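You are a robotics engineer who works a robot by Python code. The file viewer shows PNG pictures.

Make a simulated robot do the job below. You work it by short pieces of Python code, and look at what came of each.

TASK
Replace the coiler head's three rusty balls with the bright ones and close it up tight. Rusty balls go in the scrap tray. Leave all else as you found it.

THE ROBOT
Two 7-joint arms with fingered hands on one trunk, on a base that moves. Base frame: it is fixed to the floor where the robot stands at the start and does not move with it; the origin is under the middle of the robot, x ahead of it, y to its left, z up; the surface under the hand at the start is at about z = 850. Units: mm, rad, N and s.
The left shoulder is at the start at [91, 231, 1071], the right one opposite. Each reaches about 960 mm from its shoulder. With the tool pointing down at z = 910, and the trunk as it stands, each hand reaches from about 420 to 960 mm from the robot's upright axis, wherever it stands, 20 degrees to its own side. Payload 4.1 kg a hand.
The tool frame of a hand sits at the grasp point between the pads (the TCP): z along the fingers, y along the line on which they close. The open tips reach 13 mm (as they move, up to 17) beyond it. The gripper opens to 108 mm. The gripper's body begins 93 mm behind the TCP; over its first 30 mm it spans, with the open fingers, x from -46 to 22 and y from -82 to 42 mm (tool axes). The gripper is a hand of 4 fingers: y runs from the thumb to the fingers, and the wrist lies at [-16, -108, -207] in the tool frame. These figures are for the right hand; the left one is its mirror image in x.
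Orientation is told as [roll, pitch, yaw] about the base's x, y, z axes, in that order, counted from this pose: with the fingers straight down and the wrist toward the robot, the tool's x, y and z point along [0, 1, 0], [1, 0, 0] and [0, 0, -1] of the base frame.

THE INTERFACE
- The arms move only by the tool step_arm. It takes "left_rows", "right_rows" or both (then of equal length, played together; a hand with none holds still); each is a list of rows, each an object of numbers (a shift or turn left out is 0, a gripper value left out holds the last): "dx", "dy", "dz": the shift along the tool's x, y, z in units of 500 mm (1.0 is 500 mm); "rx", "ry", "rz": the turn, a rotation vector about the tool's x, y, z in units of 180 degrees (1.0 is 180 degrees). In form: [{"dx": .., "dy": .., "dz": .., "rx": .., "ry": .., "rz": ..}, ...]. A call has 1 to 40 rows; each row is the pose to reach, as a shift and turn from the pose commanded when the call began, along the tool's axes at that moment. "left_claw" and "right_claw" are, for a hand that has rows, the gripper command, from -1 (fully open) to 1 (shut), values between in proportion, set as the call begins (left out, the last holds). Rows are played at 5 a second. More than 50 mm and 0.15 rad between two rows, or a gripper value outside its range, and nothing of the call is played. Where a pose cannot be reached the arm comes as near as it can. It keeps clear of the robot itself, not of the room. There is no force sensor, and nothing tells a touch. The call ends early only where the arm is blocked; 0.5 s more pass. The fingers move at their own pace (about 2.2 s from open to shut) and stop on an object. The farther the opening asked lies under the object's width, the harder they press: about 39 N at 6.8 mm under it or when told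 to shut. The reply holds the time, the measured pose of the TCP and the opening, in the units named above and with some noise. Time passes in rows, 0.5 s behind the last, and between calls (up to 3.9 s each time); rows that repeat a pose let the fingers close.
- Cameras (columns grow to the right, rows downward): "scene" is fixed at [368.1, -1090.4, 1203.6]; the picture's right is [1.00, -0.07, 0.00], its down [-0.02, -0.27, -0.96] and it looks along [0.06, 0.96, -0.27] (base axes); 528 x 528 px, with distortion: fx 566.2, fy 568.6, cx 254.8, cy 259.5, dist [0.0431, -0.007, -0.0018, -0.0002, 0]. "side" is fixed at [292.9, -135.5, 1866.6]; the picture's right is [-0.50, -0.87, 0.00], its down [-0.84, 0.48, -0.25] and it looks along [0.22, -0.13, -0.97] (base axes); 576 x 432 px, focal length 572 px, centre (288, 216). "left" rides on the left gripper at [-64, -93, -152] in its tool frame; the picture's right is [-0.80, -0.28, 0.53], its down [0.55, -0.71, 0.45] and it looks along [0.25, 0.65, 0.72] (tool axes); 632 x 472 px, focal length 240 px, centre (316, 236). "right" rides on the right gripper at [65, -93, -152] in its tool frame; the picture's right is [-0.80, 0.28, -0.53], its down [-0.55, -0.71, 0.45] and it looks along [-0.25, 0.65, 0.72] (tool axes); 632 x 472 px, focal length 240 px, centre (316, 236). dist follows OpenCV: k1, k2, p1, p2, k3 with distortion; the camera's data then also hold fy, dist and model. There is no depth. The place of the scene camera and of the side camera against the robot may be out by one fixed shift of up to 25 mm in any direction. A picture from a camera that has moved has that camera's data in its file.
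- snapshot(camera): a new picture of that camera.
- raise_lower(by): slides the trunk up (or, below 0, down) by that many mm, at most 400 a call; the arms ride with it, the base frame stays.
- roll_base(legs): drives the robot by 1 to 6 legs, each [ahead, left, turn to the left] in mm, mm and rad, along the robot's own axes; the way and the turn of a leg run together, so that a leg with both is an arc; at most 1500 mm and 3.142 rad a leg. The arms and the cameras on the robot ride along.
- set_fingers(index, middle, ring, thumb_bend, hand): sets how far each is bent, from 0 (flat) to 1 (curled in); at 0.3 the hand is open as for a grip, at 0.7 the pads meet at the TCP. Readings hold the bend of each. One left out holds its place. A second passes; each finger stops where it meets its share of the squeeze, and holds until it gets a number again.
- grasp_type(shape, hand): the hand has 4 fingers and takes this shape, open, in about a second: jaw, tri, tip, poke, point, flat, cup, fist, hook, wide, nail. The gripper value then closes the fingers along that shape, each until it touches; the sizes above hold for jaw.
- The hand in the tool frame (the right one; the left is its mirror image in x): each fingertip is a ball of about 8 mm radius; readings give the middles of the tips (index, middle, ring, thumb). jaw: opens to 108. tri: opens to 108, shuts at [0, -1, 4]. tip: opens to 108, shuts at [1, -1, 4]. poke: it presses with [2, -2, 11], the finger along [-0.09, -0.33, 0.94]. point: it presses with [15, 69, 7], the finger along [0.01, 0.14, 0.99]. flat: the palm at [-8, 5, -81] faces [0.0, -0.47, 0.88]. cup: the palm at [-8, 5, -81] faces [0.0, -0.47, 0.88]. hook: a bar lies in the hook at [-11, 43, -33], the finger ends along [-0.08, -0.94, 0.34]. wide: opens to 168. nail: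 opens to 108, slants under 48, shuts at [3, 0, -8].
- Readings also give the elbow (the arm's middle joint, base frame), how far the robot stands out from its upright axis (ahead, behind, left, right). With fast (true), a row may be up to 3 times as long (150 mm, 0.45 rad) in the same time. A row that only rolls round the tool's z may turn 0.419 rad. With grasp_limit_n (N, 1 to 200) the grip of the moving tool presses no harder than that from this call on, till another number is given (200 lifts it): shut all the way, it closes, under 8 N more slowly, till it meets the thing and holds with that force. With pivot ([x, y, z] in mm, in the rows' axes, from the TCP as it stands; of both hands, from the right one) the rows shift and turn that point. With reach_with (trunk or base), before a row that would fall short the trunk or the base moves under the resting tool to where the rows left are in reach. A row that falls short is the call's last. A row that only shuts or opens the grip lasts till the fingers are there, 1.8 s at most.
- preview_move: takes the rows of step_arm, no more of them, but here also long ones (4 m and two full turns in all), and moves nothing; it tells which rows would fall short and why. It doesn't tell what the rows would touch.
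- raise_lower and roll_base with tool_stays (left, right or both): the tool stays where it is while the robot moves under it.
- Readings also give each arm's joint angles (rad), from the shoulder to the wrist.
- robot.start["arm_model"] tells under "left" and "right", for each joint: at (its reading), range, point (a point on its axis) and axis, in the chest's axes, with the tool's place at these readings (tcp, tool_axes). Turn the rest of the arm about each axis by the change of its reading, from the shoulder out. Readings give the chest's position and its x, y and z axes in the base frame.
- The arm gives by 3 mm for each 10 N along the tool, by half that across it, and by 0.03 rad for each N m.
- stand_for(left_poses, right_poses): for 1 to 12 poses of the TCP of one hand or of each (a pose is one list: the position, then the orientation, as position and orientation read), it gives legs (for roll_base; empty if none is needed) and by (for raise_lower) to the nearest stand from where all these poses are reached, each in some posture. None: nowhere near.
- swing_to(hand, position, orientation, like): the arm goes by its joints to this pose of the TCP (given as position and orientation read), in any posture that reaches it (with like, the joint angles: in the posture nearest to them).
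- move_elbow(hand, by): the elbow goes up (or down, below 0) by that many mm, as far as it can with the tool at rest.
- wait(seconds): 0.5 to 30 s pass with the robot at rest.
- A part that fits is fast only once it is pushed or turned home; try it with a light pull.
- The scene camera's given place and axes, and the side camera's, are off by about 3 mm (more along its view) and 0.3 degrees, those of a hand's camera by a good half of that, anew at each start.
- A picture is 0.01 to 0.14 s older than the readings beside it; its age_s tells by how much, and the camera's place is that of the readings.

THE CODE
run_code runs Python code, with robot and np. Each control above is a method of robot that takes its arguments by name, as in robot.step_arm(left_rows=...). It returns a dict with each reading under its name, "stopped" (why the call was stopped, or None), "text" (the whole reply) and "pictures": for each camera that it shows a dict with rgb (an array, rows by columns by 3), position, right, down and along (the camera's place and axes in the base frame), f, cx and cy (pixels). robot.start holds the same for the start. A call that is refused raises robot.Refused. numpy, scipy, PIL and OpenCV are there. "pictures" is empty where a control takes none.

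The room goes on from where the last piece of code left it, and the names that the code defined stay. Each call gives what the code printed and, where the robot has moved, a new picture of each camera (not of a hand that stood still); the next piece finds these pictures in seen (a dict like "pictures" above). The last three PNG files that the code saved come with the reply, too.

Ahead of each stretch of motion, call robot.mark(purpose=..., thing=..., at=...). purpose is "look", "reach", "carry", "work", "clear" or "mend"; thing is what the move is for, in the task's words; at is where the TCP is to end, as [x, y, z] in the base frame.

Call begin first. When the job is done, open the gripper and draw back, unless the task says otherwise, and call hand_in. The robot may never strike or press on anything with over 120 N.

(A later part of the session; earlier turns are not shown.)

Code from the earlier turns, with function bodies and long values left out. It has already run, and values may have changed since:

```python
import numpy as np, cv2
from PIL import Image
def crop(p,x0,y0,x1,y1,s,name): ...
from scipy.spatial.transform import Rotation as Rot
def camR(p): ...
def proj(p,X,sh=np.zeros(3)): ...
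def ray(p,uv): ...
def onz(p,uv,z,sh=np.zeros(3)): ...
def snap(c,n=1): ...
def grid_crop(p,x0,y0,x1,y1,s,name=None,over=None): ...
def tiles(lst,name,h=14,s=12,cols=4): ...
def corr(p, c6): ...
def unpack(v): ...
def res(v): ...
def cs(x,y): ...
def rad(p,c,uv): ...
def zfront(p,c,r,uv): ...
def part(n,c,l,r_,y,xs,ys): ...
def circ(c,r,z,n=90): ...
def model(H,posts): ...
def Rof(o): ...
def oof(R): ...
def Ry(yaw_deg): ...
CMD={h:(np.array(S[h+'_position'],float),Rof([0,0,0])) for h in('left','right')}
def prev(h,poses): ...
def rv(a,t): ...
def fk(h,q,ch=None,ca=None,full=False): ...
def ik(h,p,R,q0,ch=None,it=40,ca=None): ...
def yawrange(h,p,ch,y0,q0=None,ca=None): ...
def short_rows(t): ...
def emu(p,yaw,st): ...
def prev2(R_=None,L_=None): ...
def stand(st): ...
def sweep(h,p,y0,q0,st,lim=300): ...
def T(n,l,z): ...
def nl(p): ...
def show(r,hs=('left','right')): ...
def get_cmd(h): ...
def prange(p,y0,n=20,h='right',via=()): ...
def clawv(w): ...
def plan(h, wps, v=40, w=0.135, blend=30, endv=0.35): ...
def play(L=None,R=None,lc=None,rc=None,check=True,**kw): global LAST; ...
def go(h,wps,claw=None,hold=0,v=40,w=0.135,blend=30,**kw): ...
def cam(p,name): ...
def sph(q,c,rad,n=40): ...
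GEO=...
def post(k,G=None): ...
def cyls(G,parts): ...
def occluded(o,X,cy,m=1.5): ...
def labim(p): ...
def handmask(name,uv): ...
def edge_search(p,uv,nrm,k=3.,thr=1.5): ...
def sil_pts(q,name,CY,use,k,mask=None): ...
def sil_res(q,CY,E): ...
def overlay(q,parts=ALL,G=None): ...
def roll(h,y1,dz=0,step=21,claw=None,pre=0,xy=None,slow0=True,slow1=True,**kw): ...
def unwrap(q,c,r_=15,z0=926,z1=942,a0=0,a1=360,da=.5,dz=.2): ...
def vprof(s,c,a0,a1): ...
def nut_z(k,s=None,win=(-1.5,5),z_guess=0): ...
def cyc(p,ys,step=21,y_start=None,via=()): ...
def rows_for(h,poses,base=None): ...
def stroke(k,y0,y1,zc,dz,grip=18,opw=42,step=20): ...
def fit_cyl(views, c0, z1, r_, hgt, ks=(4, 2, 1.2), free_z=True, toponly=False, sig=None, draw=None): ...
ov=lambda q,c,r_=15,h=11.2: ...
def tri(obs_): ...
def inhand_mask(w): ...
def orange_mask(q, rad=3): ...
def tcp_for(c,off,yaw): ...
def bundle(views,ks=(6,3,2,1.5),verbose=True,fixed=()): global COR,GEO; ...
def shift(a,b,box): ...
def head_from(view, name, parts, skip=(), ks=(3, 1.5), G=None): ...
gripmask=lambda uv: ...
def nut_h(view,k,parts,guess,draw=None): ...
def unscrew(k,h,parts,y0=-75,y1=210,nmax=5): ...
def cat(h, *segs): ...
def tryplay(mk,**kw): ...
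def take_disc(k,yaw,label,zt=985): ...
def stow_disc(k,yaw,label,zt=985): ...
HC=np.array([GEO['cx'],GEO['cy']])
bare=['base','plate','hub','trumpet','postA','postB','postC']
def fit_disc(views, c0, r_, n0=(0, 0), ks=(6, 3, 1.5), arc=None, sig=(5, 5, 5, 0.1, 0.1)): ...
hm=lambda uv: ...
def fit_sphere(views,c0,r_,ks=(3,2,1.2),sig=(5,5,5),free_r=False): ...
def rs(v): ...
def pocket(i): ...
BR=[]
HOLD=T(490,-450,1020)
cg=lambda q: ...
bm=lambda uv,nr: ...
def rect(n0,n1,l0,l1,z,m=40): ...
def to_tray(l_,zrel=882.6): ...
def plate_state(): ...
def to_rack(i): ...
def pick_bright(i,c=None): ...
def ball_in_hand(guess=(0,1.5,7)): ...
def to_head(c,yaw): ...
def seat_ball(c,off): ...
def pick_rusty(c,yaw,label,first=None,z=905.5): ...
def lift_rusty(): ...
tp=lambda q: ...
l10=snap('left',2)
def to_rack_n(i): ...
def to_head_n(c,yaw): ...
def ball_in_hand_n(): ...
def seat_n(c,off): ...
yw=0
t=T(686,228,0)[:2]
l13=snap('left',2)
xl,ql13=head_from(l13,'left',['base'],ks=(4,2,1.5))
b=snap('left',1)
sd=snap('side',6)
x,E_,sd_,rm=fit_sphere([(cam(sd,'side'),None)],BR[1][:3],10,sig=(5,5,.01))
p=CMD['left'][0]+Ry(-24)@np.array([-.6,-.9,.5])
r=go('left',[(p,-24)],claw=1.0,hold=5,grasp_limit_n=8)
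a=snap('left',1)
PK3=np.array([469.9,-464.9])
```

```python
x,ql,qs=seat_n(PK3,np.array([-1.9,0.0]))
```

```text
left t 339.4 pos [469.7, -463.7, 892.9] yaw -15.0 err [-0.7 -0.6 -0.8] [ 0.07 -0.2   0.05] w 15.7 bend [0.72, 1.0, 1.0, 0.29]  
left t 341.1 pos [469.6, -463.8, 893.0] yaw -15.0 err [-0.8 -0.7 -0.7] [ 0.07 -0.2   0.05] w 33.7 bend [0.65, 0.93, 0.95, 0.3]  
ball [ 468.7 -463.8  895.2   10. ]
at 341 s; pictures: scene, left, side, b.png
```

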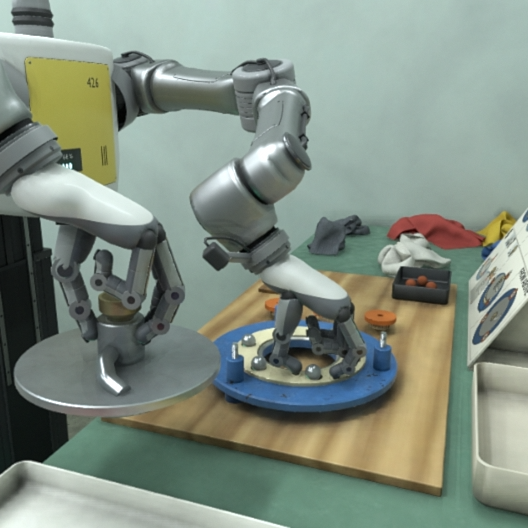

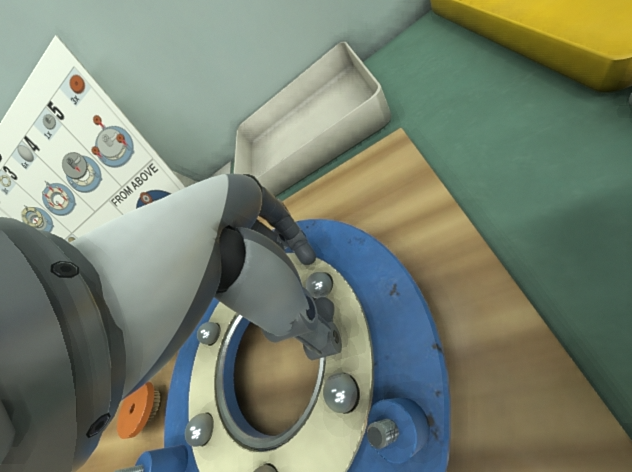

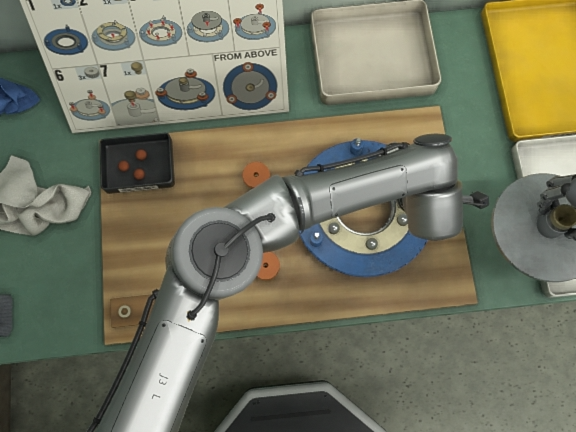

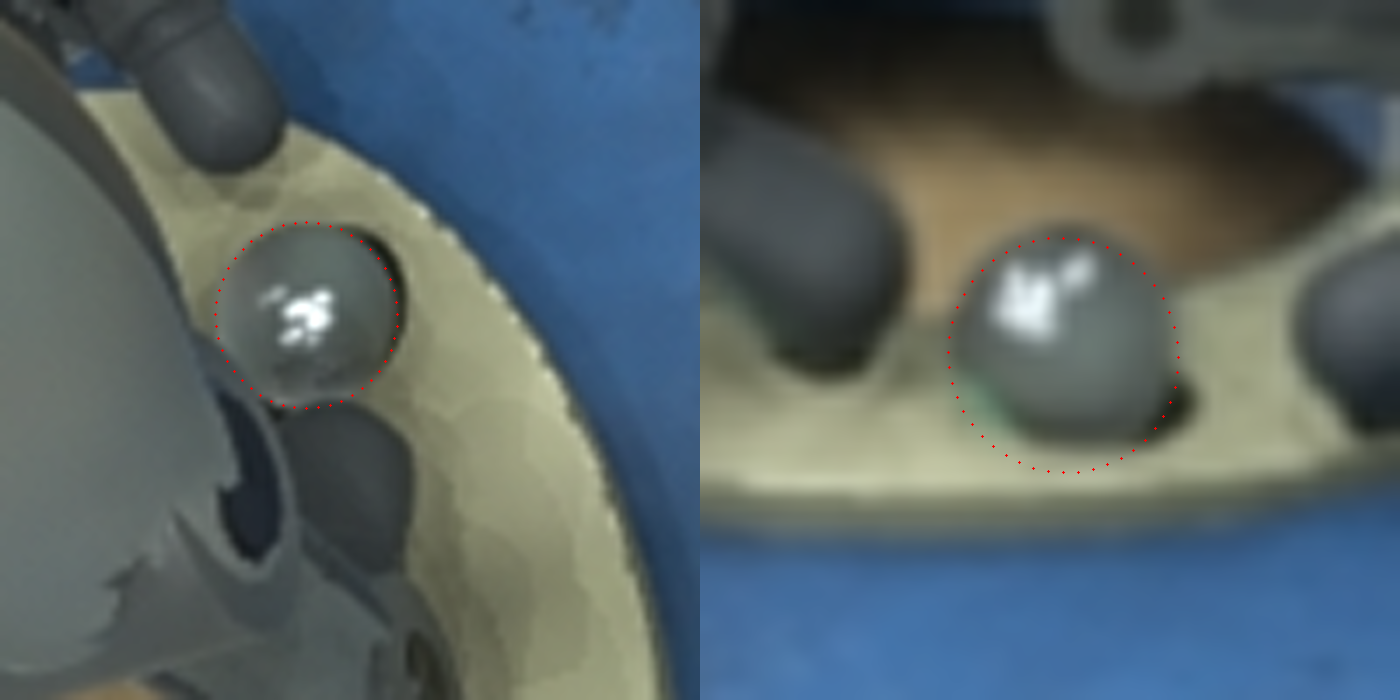

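```python
vr=snap('right',3); s=snap('scene',6); sd=snap('side',4)
xh,qr=head_from(vr,'right',['base']); qs=cam(s,'scene'); qd=cam(sd,'side'); print(xh.round(2))
vs=[(qr,hm),(qs,lambda uv:(uv[:,0]>55)&(uv[:,0]<190)),(qd,lambda uv:(uv[:,0]>535)&(uv[:,1]<240))]
x,E_,sd_,X=fit_disc(vs,HOLD+[-1,1,-28],GEO['rp'],(0,.015)); print(x.round(2),np.degrees(x[3:]).round(2),'offset',(x[:3]-CMD['right'][0]).round(1),sd_.round(3))
PL1=x
grid_crop(qs,0,270,240,430,6,'b.png',[(proj(qs,X),(255,0,0)),(E_[1][1],(0,255,0))])
xl,q1=head_from(l10,'left',['base'],ks=(4,2,1.5))
grid_crop(q1,325,170,485,310,9,'a.png',[(proj(q1,circ(HC,r_,z,150)),c) for r_,z,c in[(50,885,(255,0,0)),(50,876,(255,0,255)),(55,890,(0,255,255)),(50,889,(255,255,0))]])
```

```text
[ 1.29  0.36  0.17  0.   -0.    0.   -0.  ]
[ 2.6591e+02 -6.0627e+02  9.9032e+02 -0.0000e+00  3.0000e-02] [-0.28  1.44] offset [ -1.9   2.7 -29.7] [0.079 0.084 0.081 0.002 0.001]
at 341 s; pictures: b.png, a.png
```

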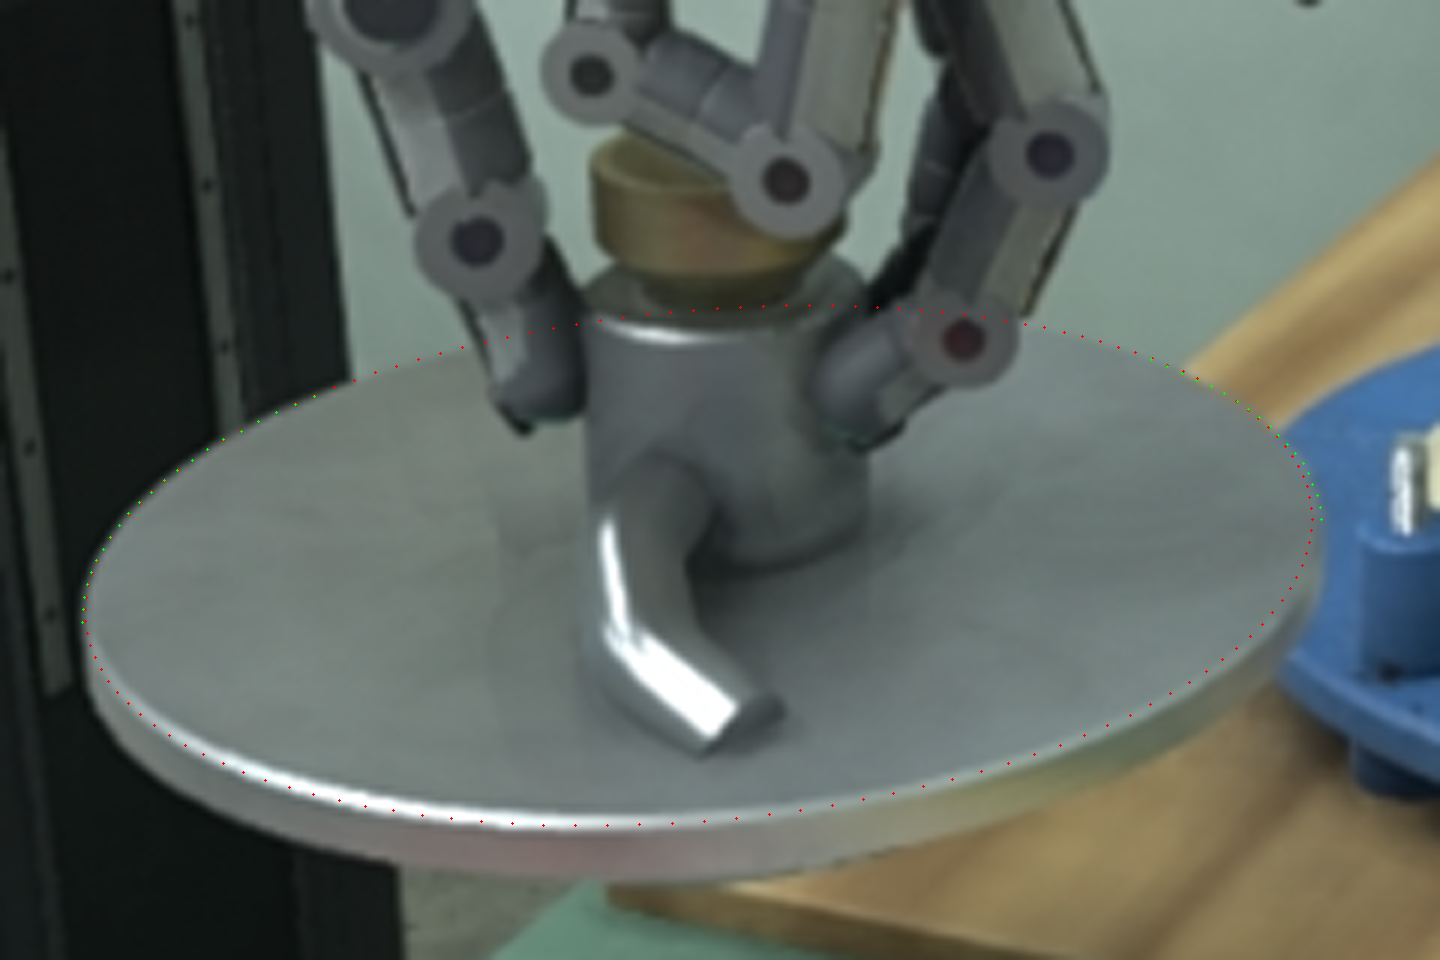

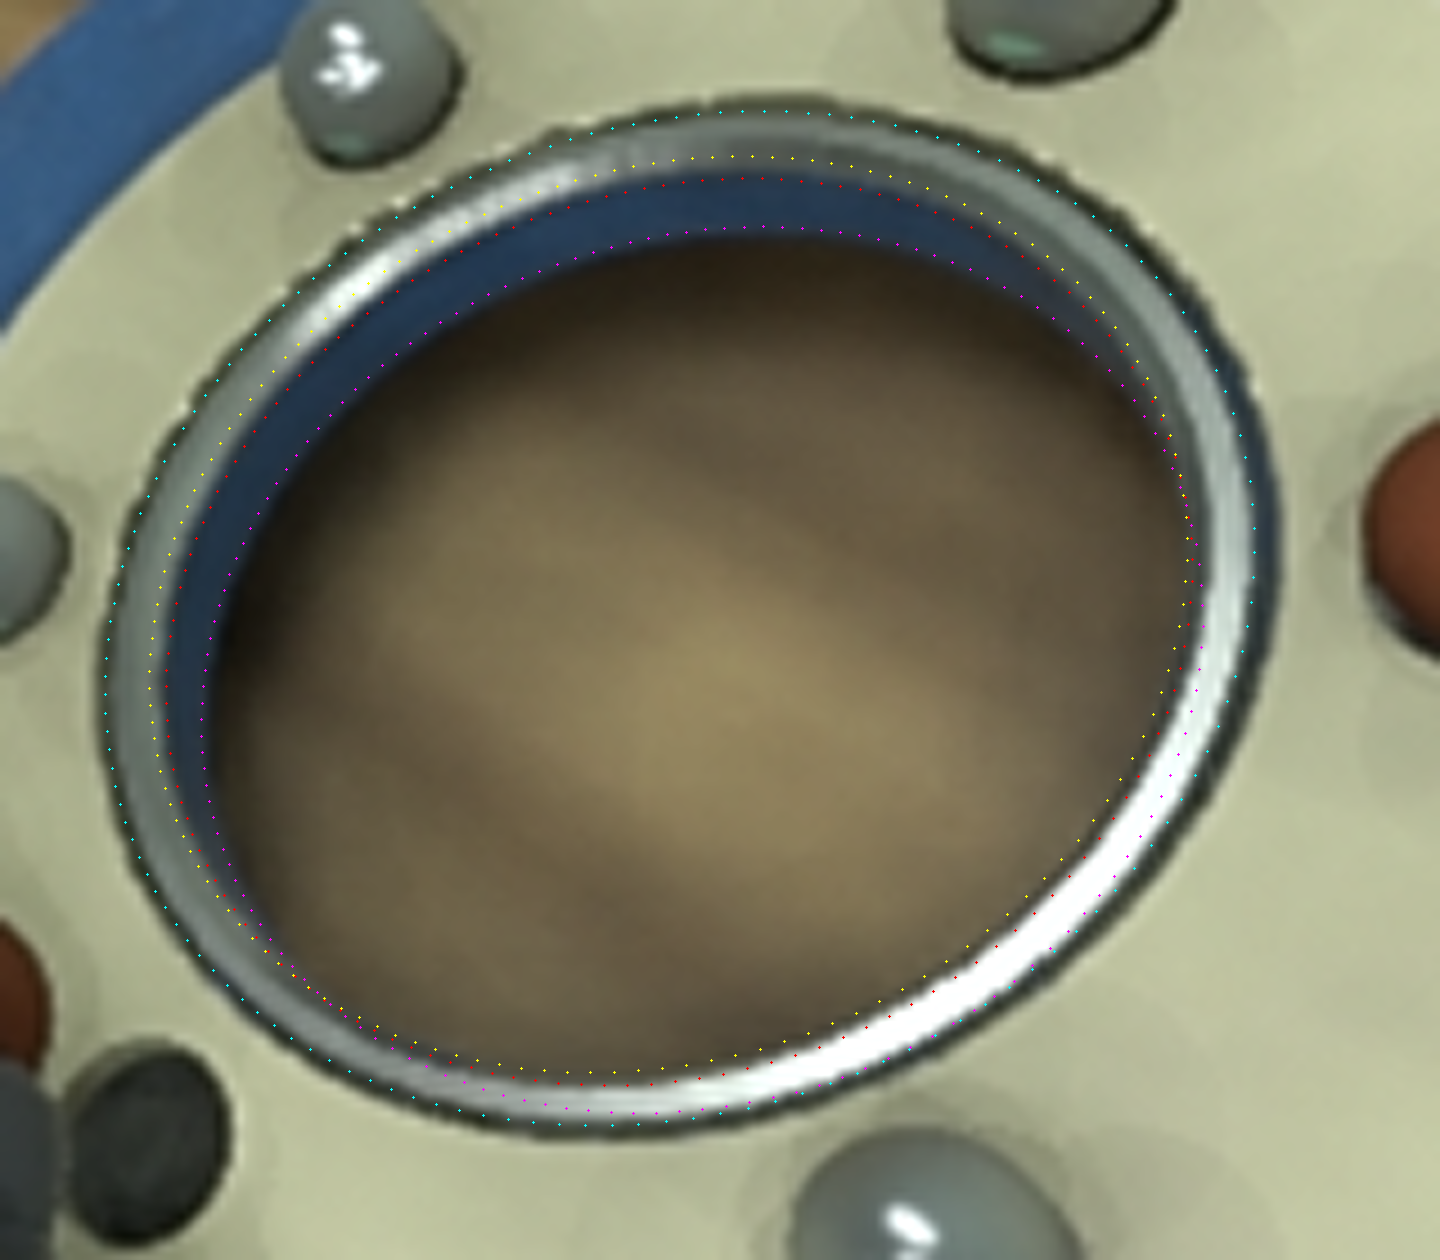

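```python
p=CMD['left'][0]; PARK=T(600,250,1060)
robot.mark(purpose='clear',thing='bright ball in the cage',at=[*map(float,PARK)])
play(L=cat('left',([(p+[0,0,16],-15)],dict(v=9,endv=1)),([(np.r_[p[:2]+[4,8],965],-17)],dict(v=28,endv=1))))
Ll=plan('left',[(np.r_[p[:2]+[25,70],1020],-24),(PARK,-35)],v=40,blend=40)
Rt=Rot.from_rotvec(np.radians([0.2,-1.35,0])).as_matrix(); poff=Rt@(PL1[:3]-CMD['right'][0]); print(poff)
tH=HC-poff[:2]
robot.mark(purpose='carry',thing="coiler head's top plate",at=[*map(float,tH),943.])
Rr=plan('right',[(np.r_[tH,1022],0),(np.r_[tH,978],0)],v=26,blend=18)
n=len(Rr); Rr=[(pp,Rot.from_rotvec(np.radians([0.2,-1.35,0])*min(1,(i+1)/(n-3))).as_matrix()@Rm,y) for i,(pp,Rm,y) in enumerate(Rr)]
Rr=[(CMD['right'][0].copy(),CMD['right'][1].copy(),0)]*3+Rr
r=play(L=Ll,R=Rr,lc=-1.0)
vr=snap('right',3); s=snap('scene',6); sd=snap('side',4)
xh,qr=head_from(vr,'right',['base']); qs=cam(s,'scene'); qd=cam(sd,'side'); print(xh.round(2))
vs=[(qr,hm),(qs,lambda uv:(uv[:,0]>255)&(uv[:,0]<350)),(qd,lambda uv:(uv[:,0]>345)&(uv[:,1]<250))]
x,E_,sd_,X=fit_disc(vs,np.r_[HC,948.3],GEO['rp'],(0,0),ks=(4,2,1.5)); print((x[:3]-np.r_[HC,0]).round(2),np.degrees(x[3:]).round(2),sd_.round(3))
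grid_crop(qs,195,240,415,420,6,'b.png',[(proj(qs,X),(255,0,0)),(E_[1][1],(0,255,0))])
grid_crop(qr,100,170,400,470,4,'a.png',[(proj(qr,X),(255,0,0)),(E_[0][1],(0,255,0))])
```

```text
left t 343.7 pos [473.7, -455.2, 964.5] yaw -17.0 err [-0.7 -0.1 -0.5] [ 0.22 -0.07  0.04] w 31.6 bend [0.67, 0.93, 0.95, 0.3]  
[ -1.18603063   2.84116706 -29.7102631 ]
left t 348.4 pos [648.6, -11.7, 1058.4] yaw -35.0 err [-1.3  0.6 -1.6] [0.15 0.11 0.16] w 103.1 bend [0.31, 0.93, 0.95, 0.31]  
right t 348.4 pos [463.0, -396.7, 978.4] yaw 0.0 err [ 0.3 -1.4  0.4] [0.14 0.2  0.01] w 25.9 bend [0.59, 0.61, 1.0, 0.55]  
[ 0.72  0.19  0.12  0.   -0.   -0.    0.  ]
[-6.4000e-01 -1.4300e+00  9.4645e+02] [-1.39  0.39] [0.146 0.088 0.1   0.003 0.002]
at 348 s; pictures: scene, right, left, side, b.png, a.png
```

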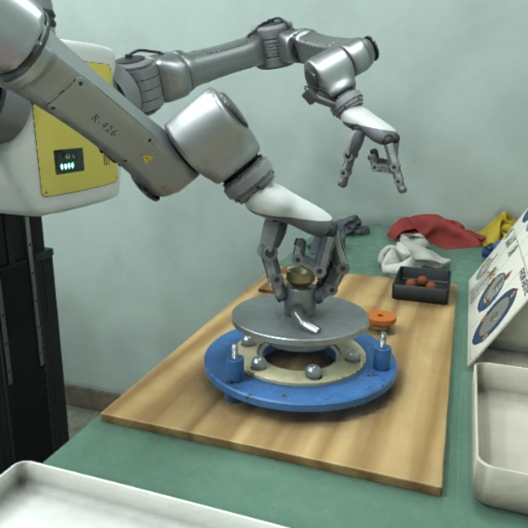

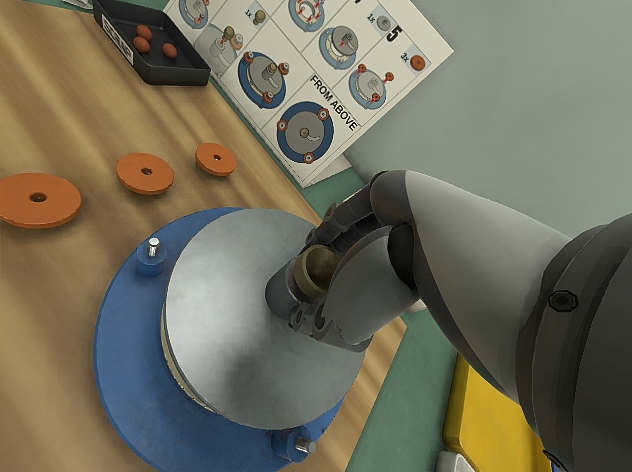

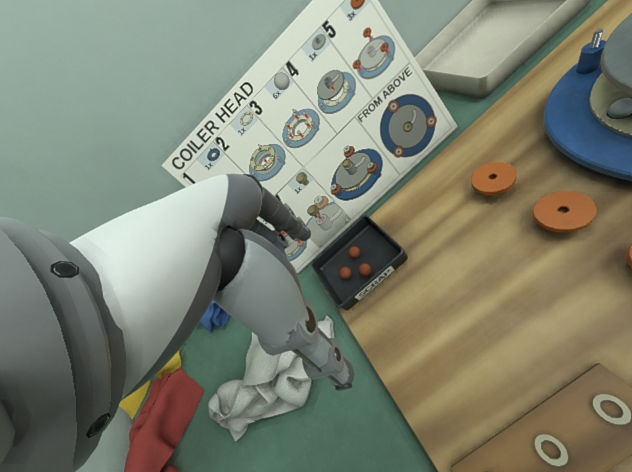

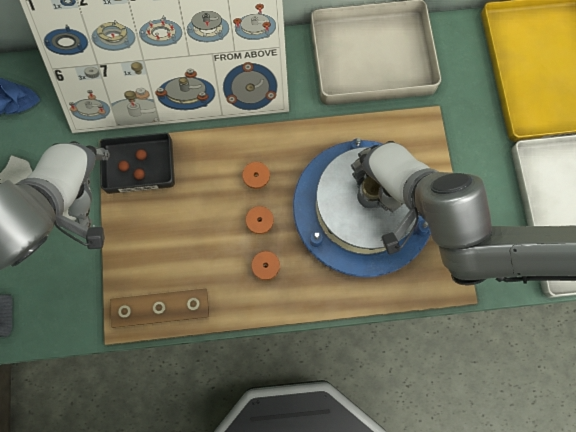

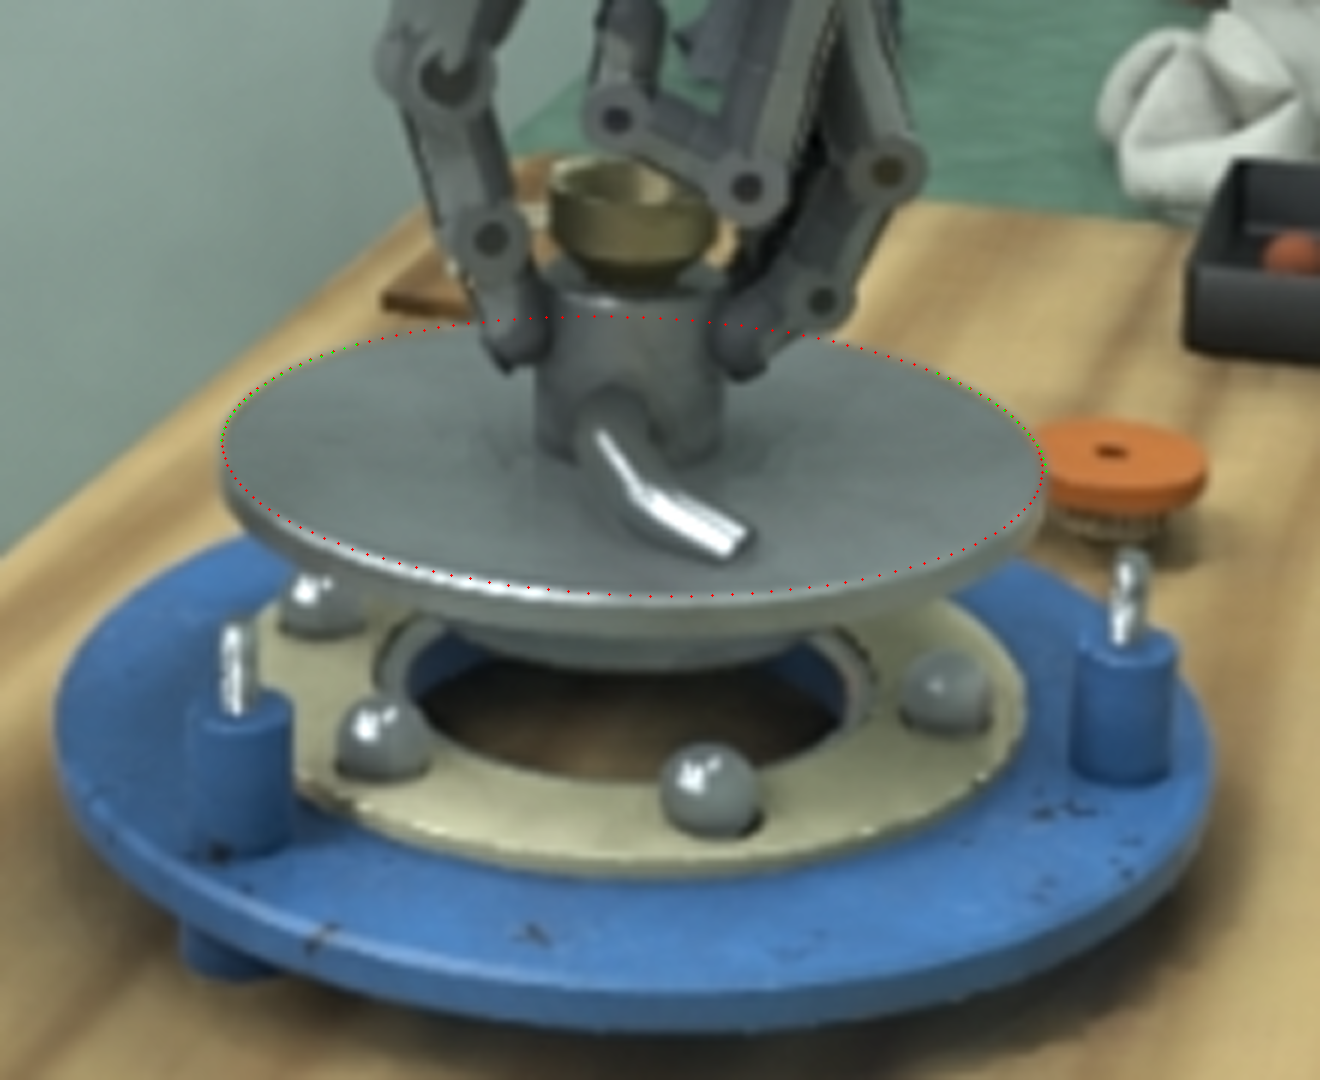

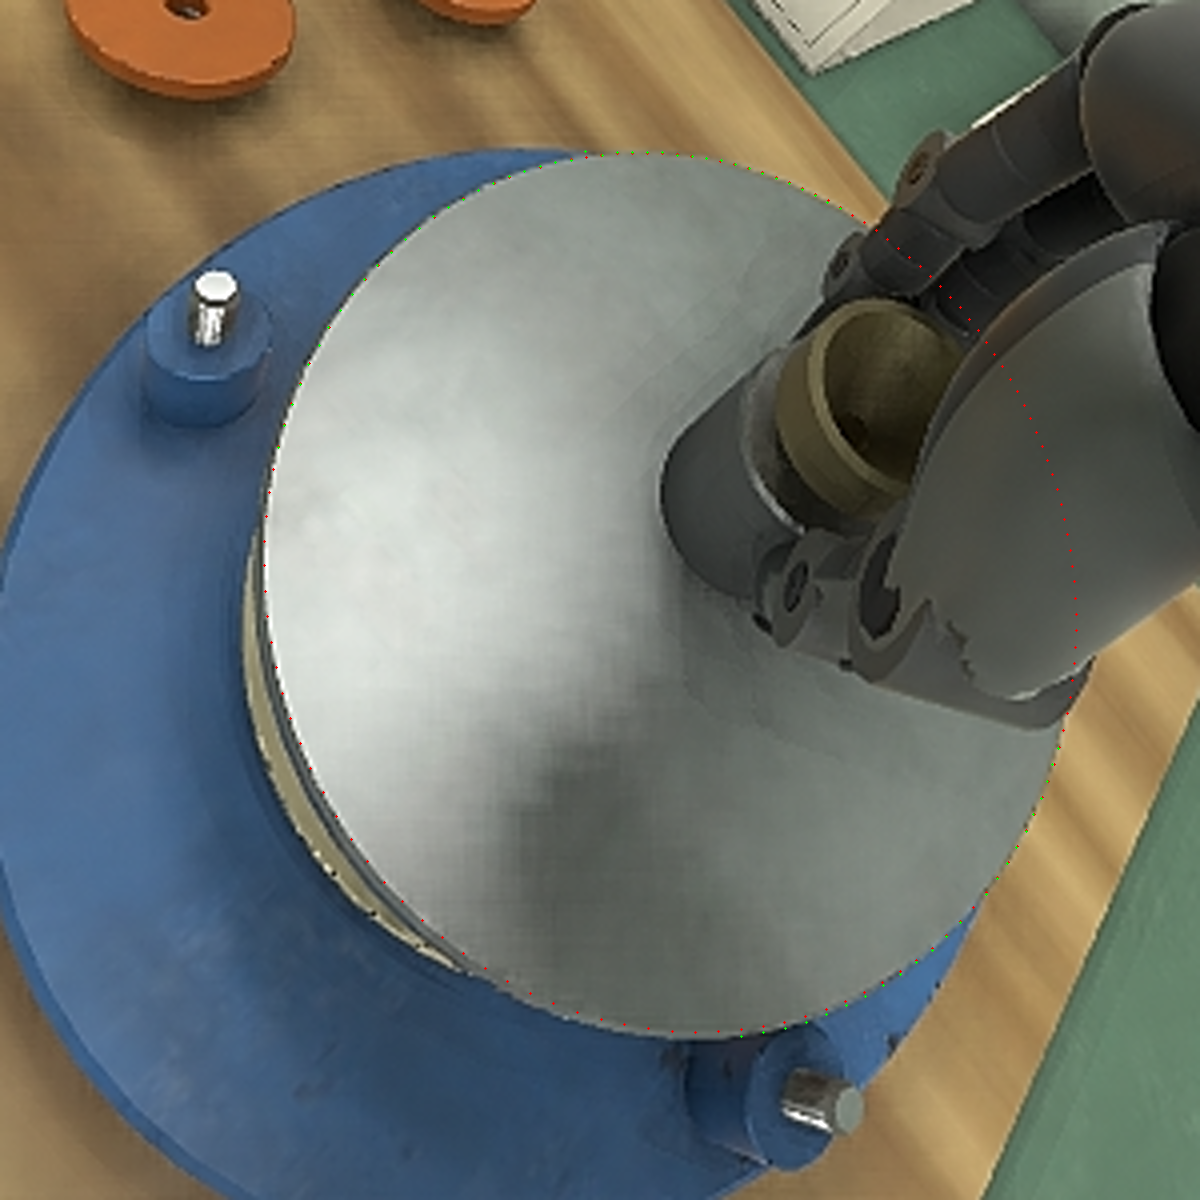

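```python
p0,Rc=CMD['right']; zs=[972,965,959,954,950,947,945.2,944.4]
Rr=[]
for i,z in enumerate(zs):
    f=min(1,(i+1)/2); Rr.append((np.r_[p0[:2]+f*np.array([.7,1.1]),z],Rot.from_rotvec(np.radians([1.0,-.2,0])*f).as_matrix()@Rc,0))
r=play(R=Rr)
vr=snap('right',3); s=snap('scene',6); sd=snap('side',4)
xh,qr=head_from(vr,'right',['base']); qs=cam(s,'scene'); qd=cam(sd,'side'); print(xh.round(2))
vs=[(qr,hm),(qs,lambda uv:(uv[:,0]>255)&(uv[:,0]<350)),(qd,lambda uv:(uv[:,0]>345)&(uv[:,1]<250))]
x,E_,sd_,X=fit_disc(vs,np.r_[HC,914.5],GEO['rp'],(0,0),ks=(4,2,1.5)); print((x[:3]-np.r_[HC,GEO['zp1']]).round(2),np.degrees(x[3:]).round(2))
grid_crop(qs,195,240,415,420,6,'b.png',overlay(qs,bare))
```

```text
right t 350.5 pos [463.6, -396.5, 949.4] yaw 0 err [ 0.2 -2.3  5. ] [-0.17 -0.34 -0.38] w 26.9 bend [0.6, 0.62, 1.0, 0.55]  
[ 0.56  0.84 -0.48 -0.   -0.    0.   -0.  ]
[-0.53 -0.3   4.22] [ 1.02 -2.82]
at 350 s; pictures: scene, right, side, b.png
```

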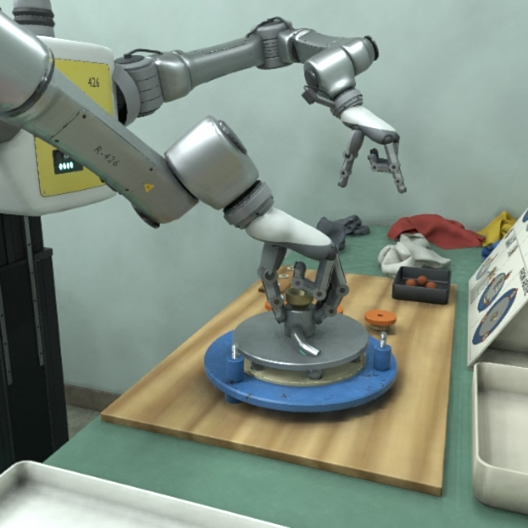

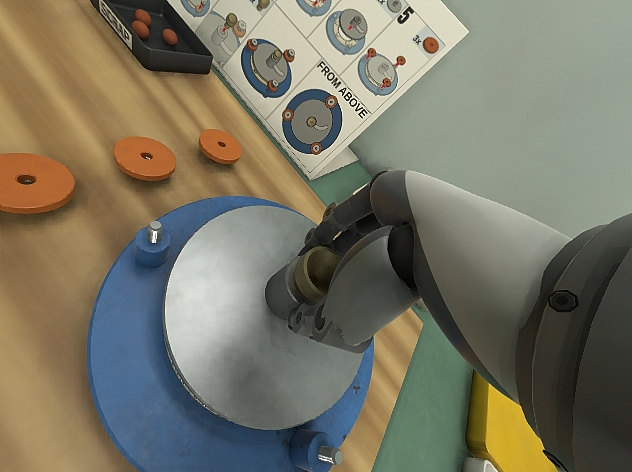

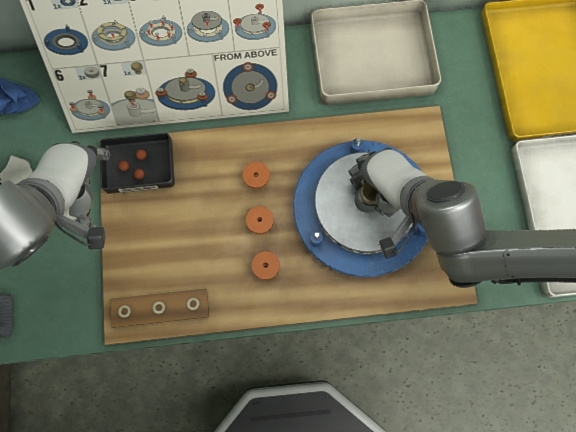

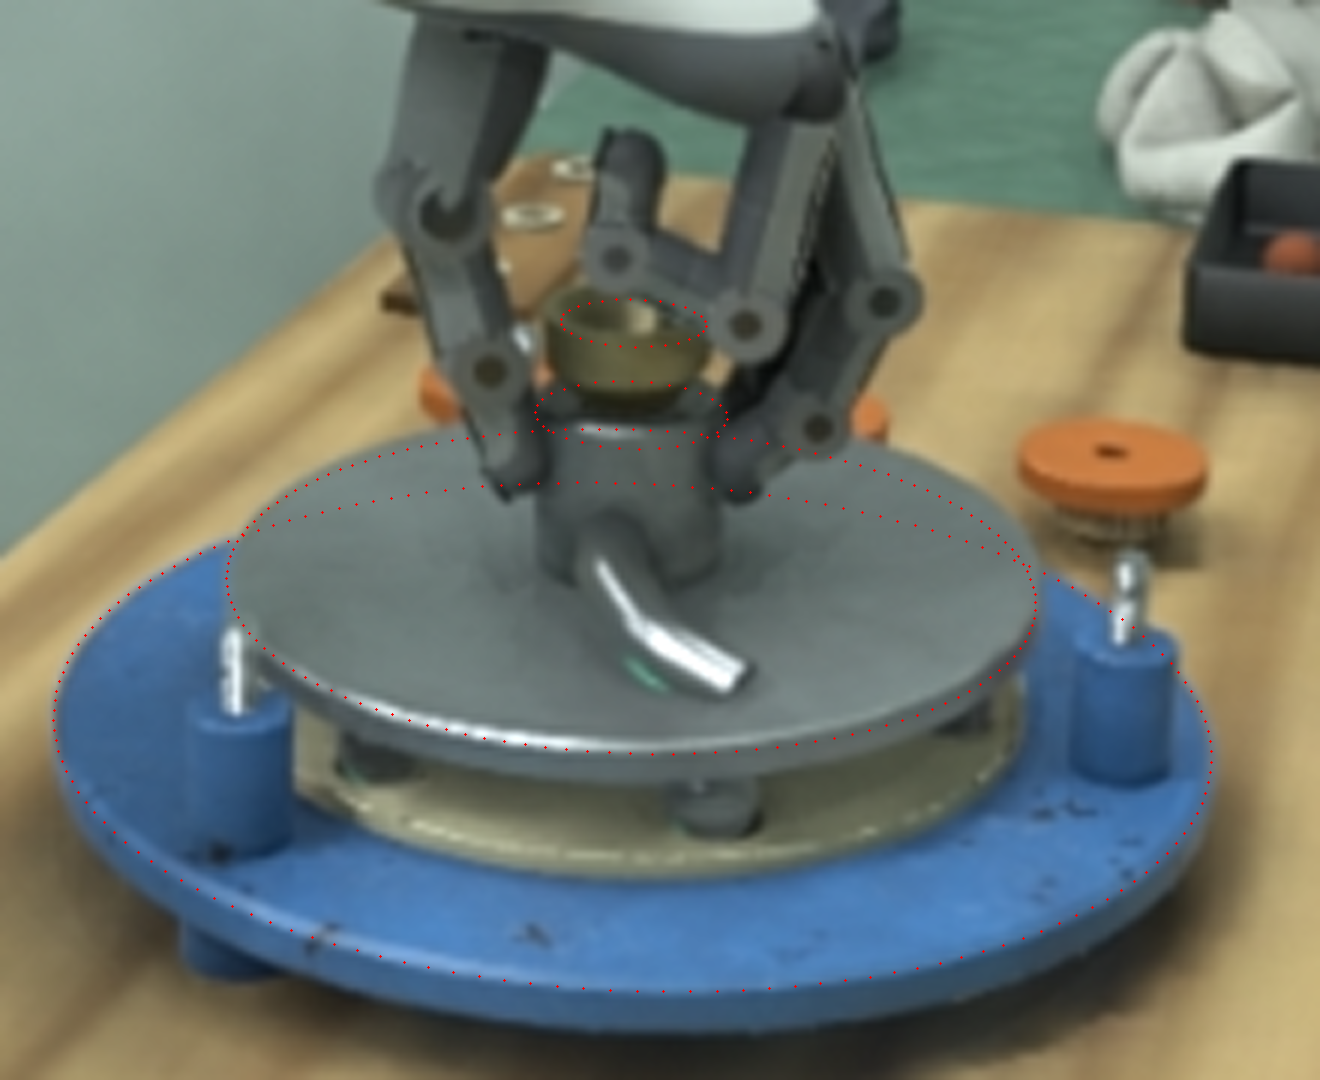

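```python
import inspect
r_=snap('right',3); s_=snap('scene',6); d_=snap('side',6)
qr=head_from(r_,'right',['base'])[1]; qs=cam(s_,'scene'); qd=cam(d_,'side')
vs=[(qr,hm),(qs,lambda uv:(uv[:,0]>255)&(uv[:,0]<350)),(qd,lambda uv:(uv[:,0]>345)&(uv[:,1]<250))]
x,E_,sd_,X=fit_disc(vs,np.r_[HC,917],GEO['rp'],(0,0),ks=(4,2,1.5))
print(x[:2]-HC,x[2]-914.45,np.degrees(x[3:]),sd_)
from PIL import Image
Image.fromarray(r_['rgb']).resize((1264,944),Image.LANCZOS).save('a.png')
uv=proj(qs,np.r_[HC,915][None])[0];print(uv)
grid_crop(qs,int(uv[0]-125),int(uv[1]-80),int(uv[0]+125),int(uv[1]+70),5,'b.png')
uv=proj(qd,np.r_[HC,915][None])[0];print(uv)
grid_crop(qd,int(uv[0]-100),int(uv[1]-100),int(uv[0]+100),int(uv[1]+100),5,'c.png')
```

```text
[ 0.47663794 -0.12104514] 4.284950824525708 [ 0.51274198 -1.9922586 ] [0.14291022 0.08776748 0.10401035 0.00279455 0.00261713]
[299.50234234 335.06930303]
[366.195025   201.65212786]
at 350 s; pictures: a.png, b.png, c.png
```

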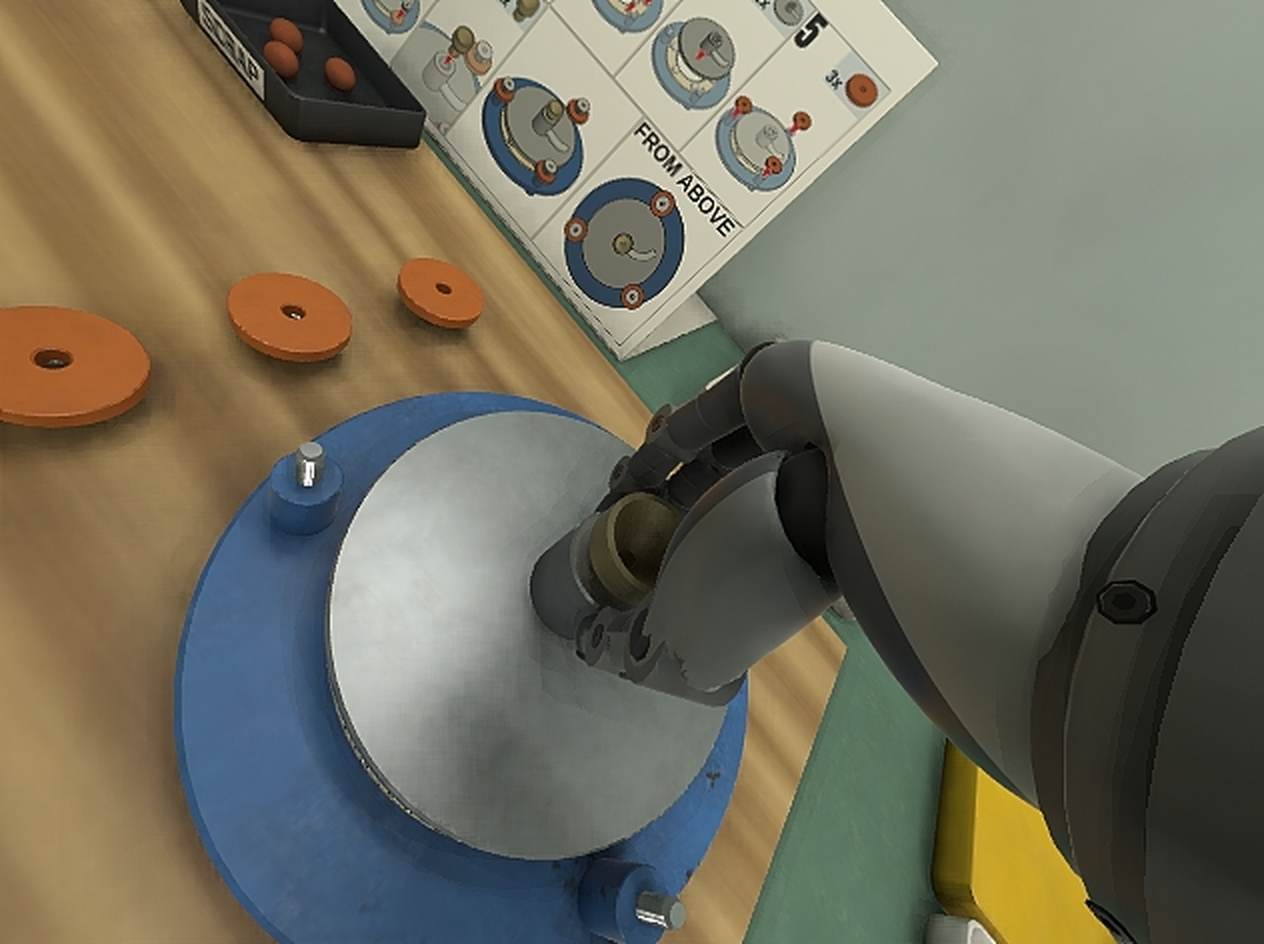

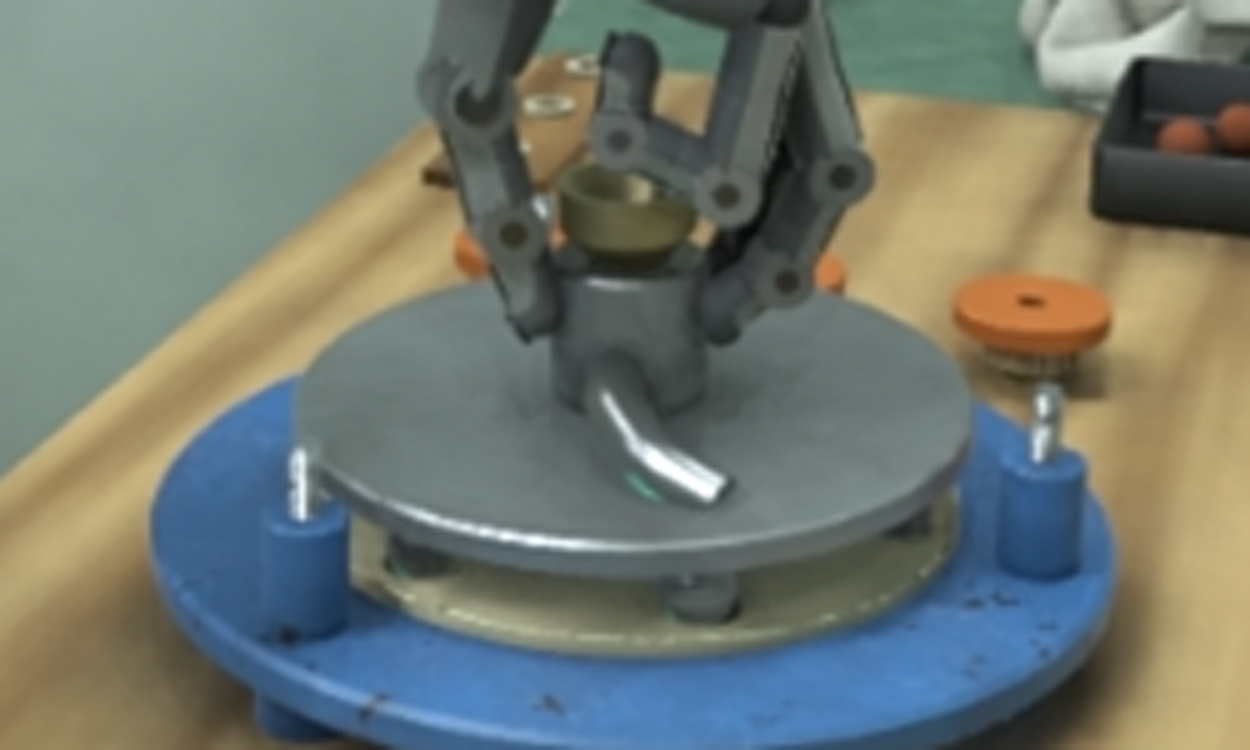

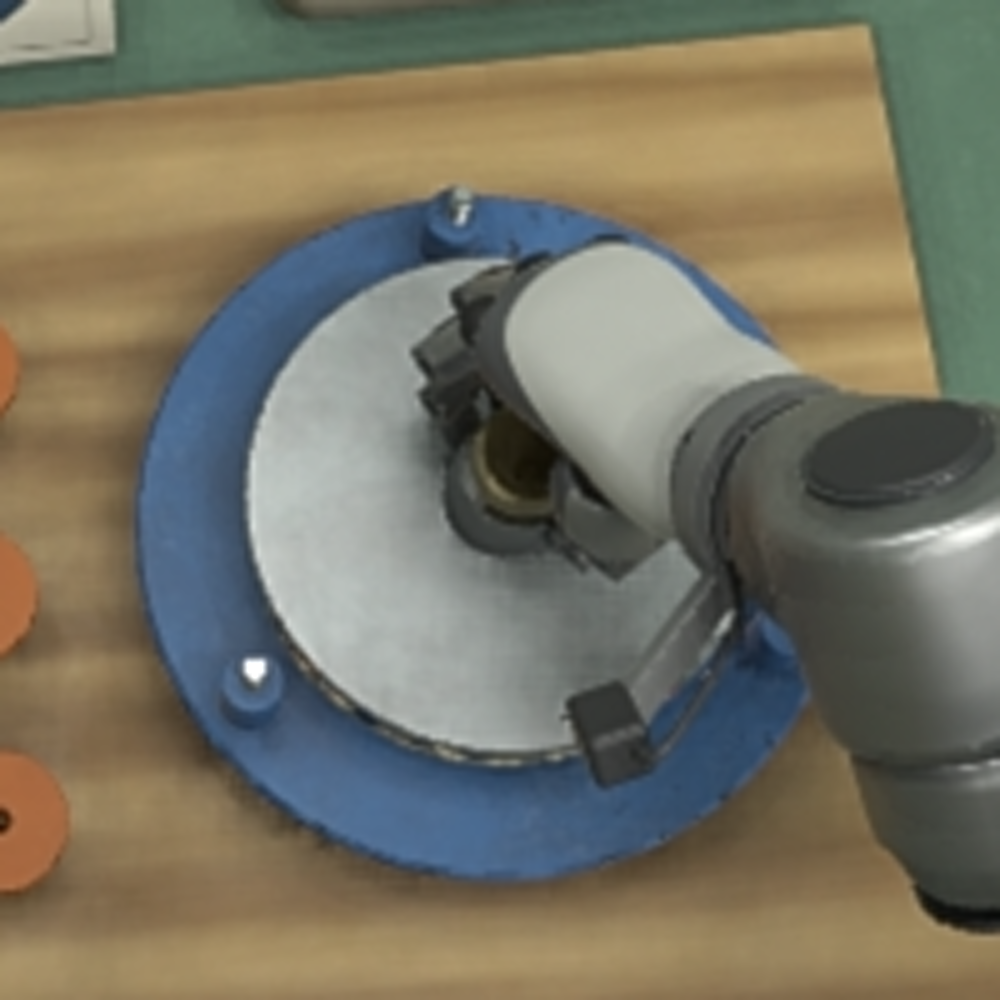

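```python
robot.mark(purpose='mend',thing='coiler plate',at=[464,-395,945])
def TR(tx,ty,yaw=0): return Rot.from_rotvec(np.radians([tx,ty,0])).as_matrix()@Ry(yaw)
rows=[(np.array([463.4,-394.3,947.5]),TR(.9,-1.1),0),
      (np.array([463.6,-394.5,949.5]),TR(.4,-.4),0),
      (np.array([463.8,-394.6,949.0]),TR(0,.2),0),
      (np.array([463.8,-394.6,947.0]),TR(0,.2),0),
      (np.array([463.9,-394.6,945.0]),TR(0,.1),0),
      (np.array([464.0,-394.6,943.8]),TR(0,0),0)]
r=play(R=rows)
def plate_now():
    global qr,qs,qd,r_,s_,d_
    r_=snap('right',3); s_=snap('scene',6); d_=snap('side',6)
    qr=head_from(r_,'right',['base'])[1]; qs=cam(s_,'scene'); qd=cam(d_,'side')
    vs=[(qr,hm),(qs,lambda uv:(uv[:,0]>255)&(uv[:,0]<350)),(qd,lambda uv:(uv[:,0]>345)&(uv[:,1]<250))]
    for z0 in (914.5,917):
        x,E_,sd_,X=fit_disc(vs,np.r_[HC,z0],GEO['rp'],(0,0),ks=(4,2,1.5))
        print((x[:2]-HC).round(2),round(x[2]-914.45,2),np.degrees(x[3:]).round(2))
    grid_crop(qs,175,255,425,405,5,'b.png')
plate_now()
```

```text
right t 352.2 pos [464.1, -396.3, 949.4] yaw 0 err [ 0.1 -1.7  5.6] [ 0.06 -0.17 -0.11] w 26.7 bend [0.61, 0.62, 1.0, 0.55]  
[ 0.21 -0.19] 4.19 [ 0.05 -1.96]
[ 0.41 -0.14] 4.2 [-0.06 -1.82]
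at 352 s; pictures: scene, side, b.png
```

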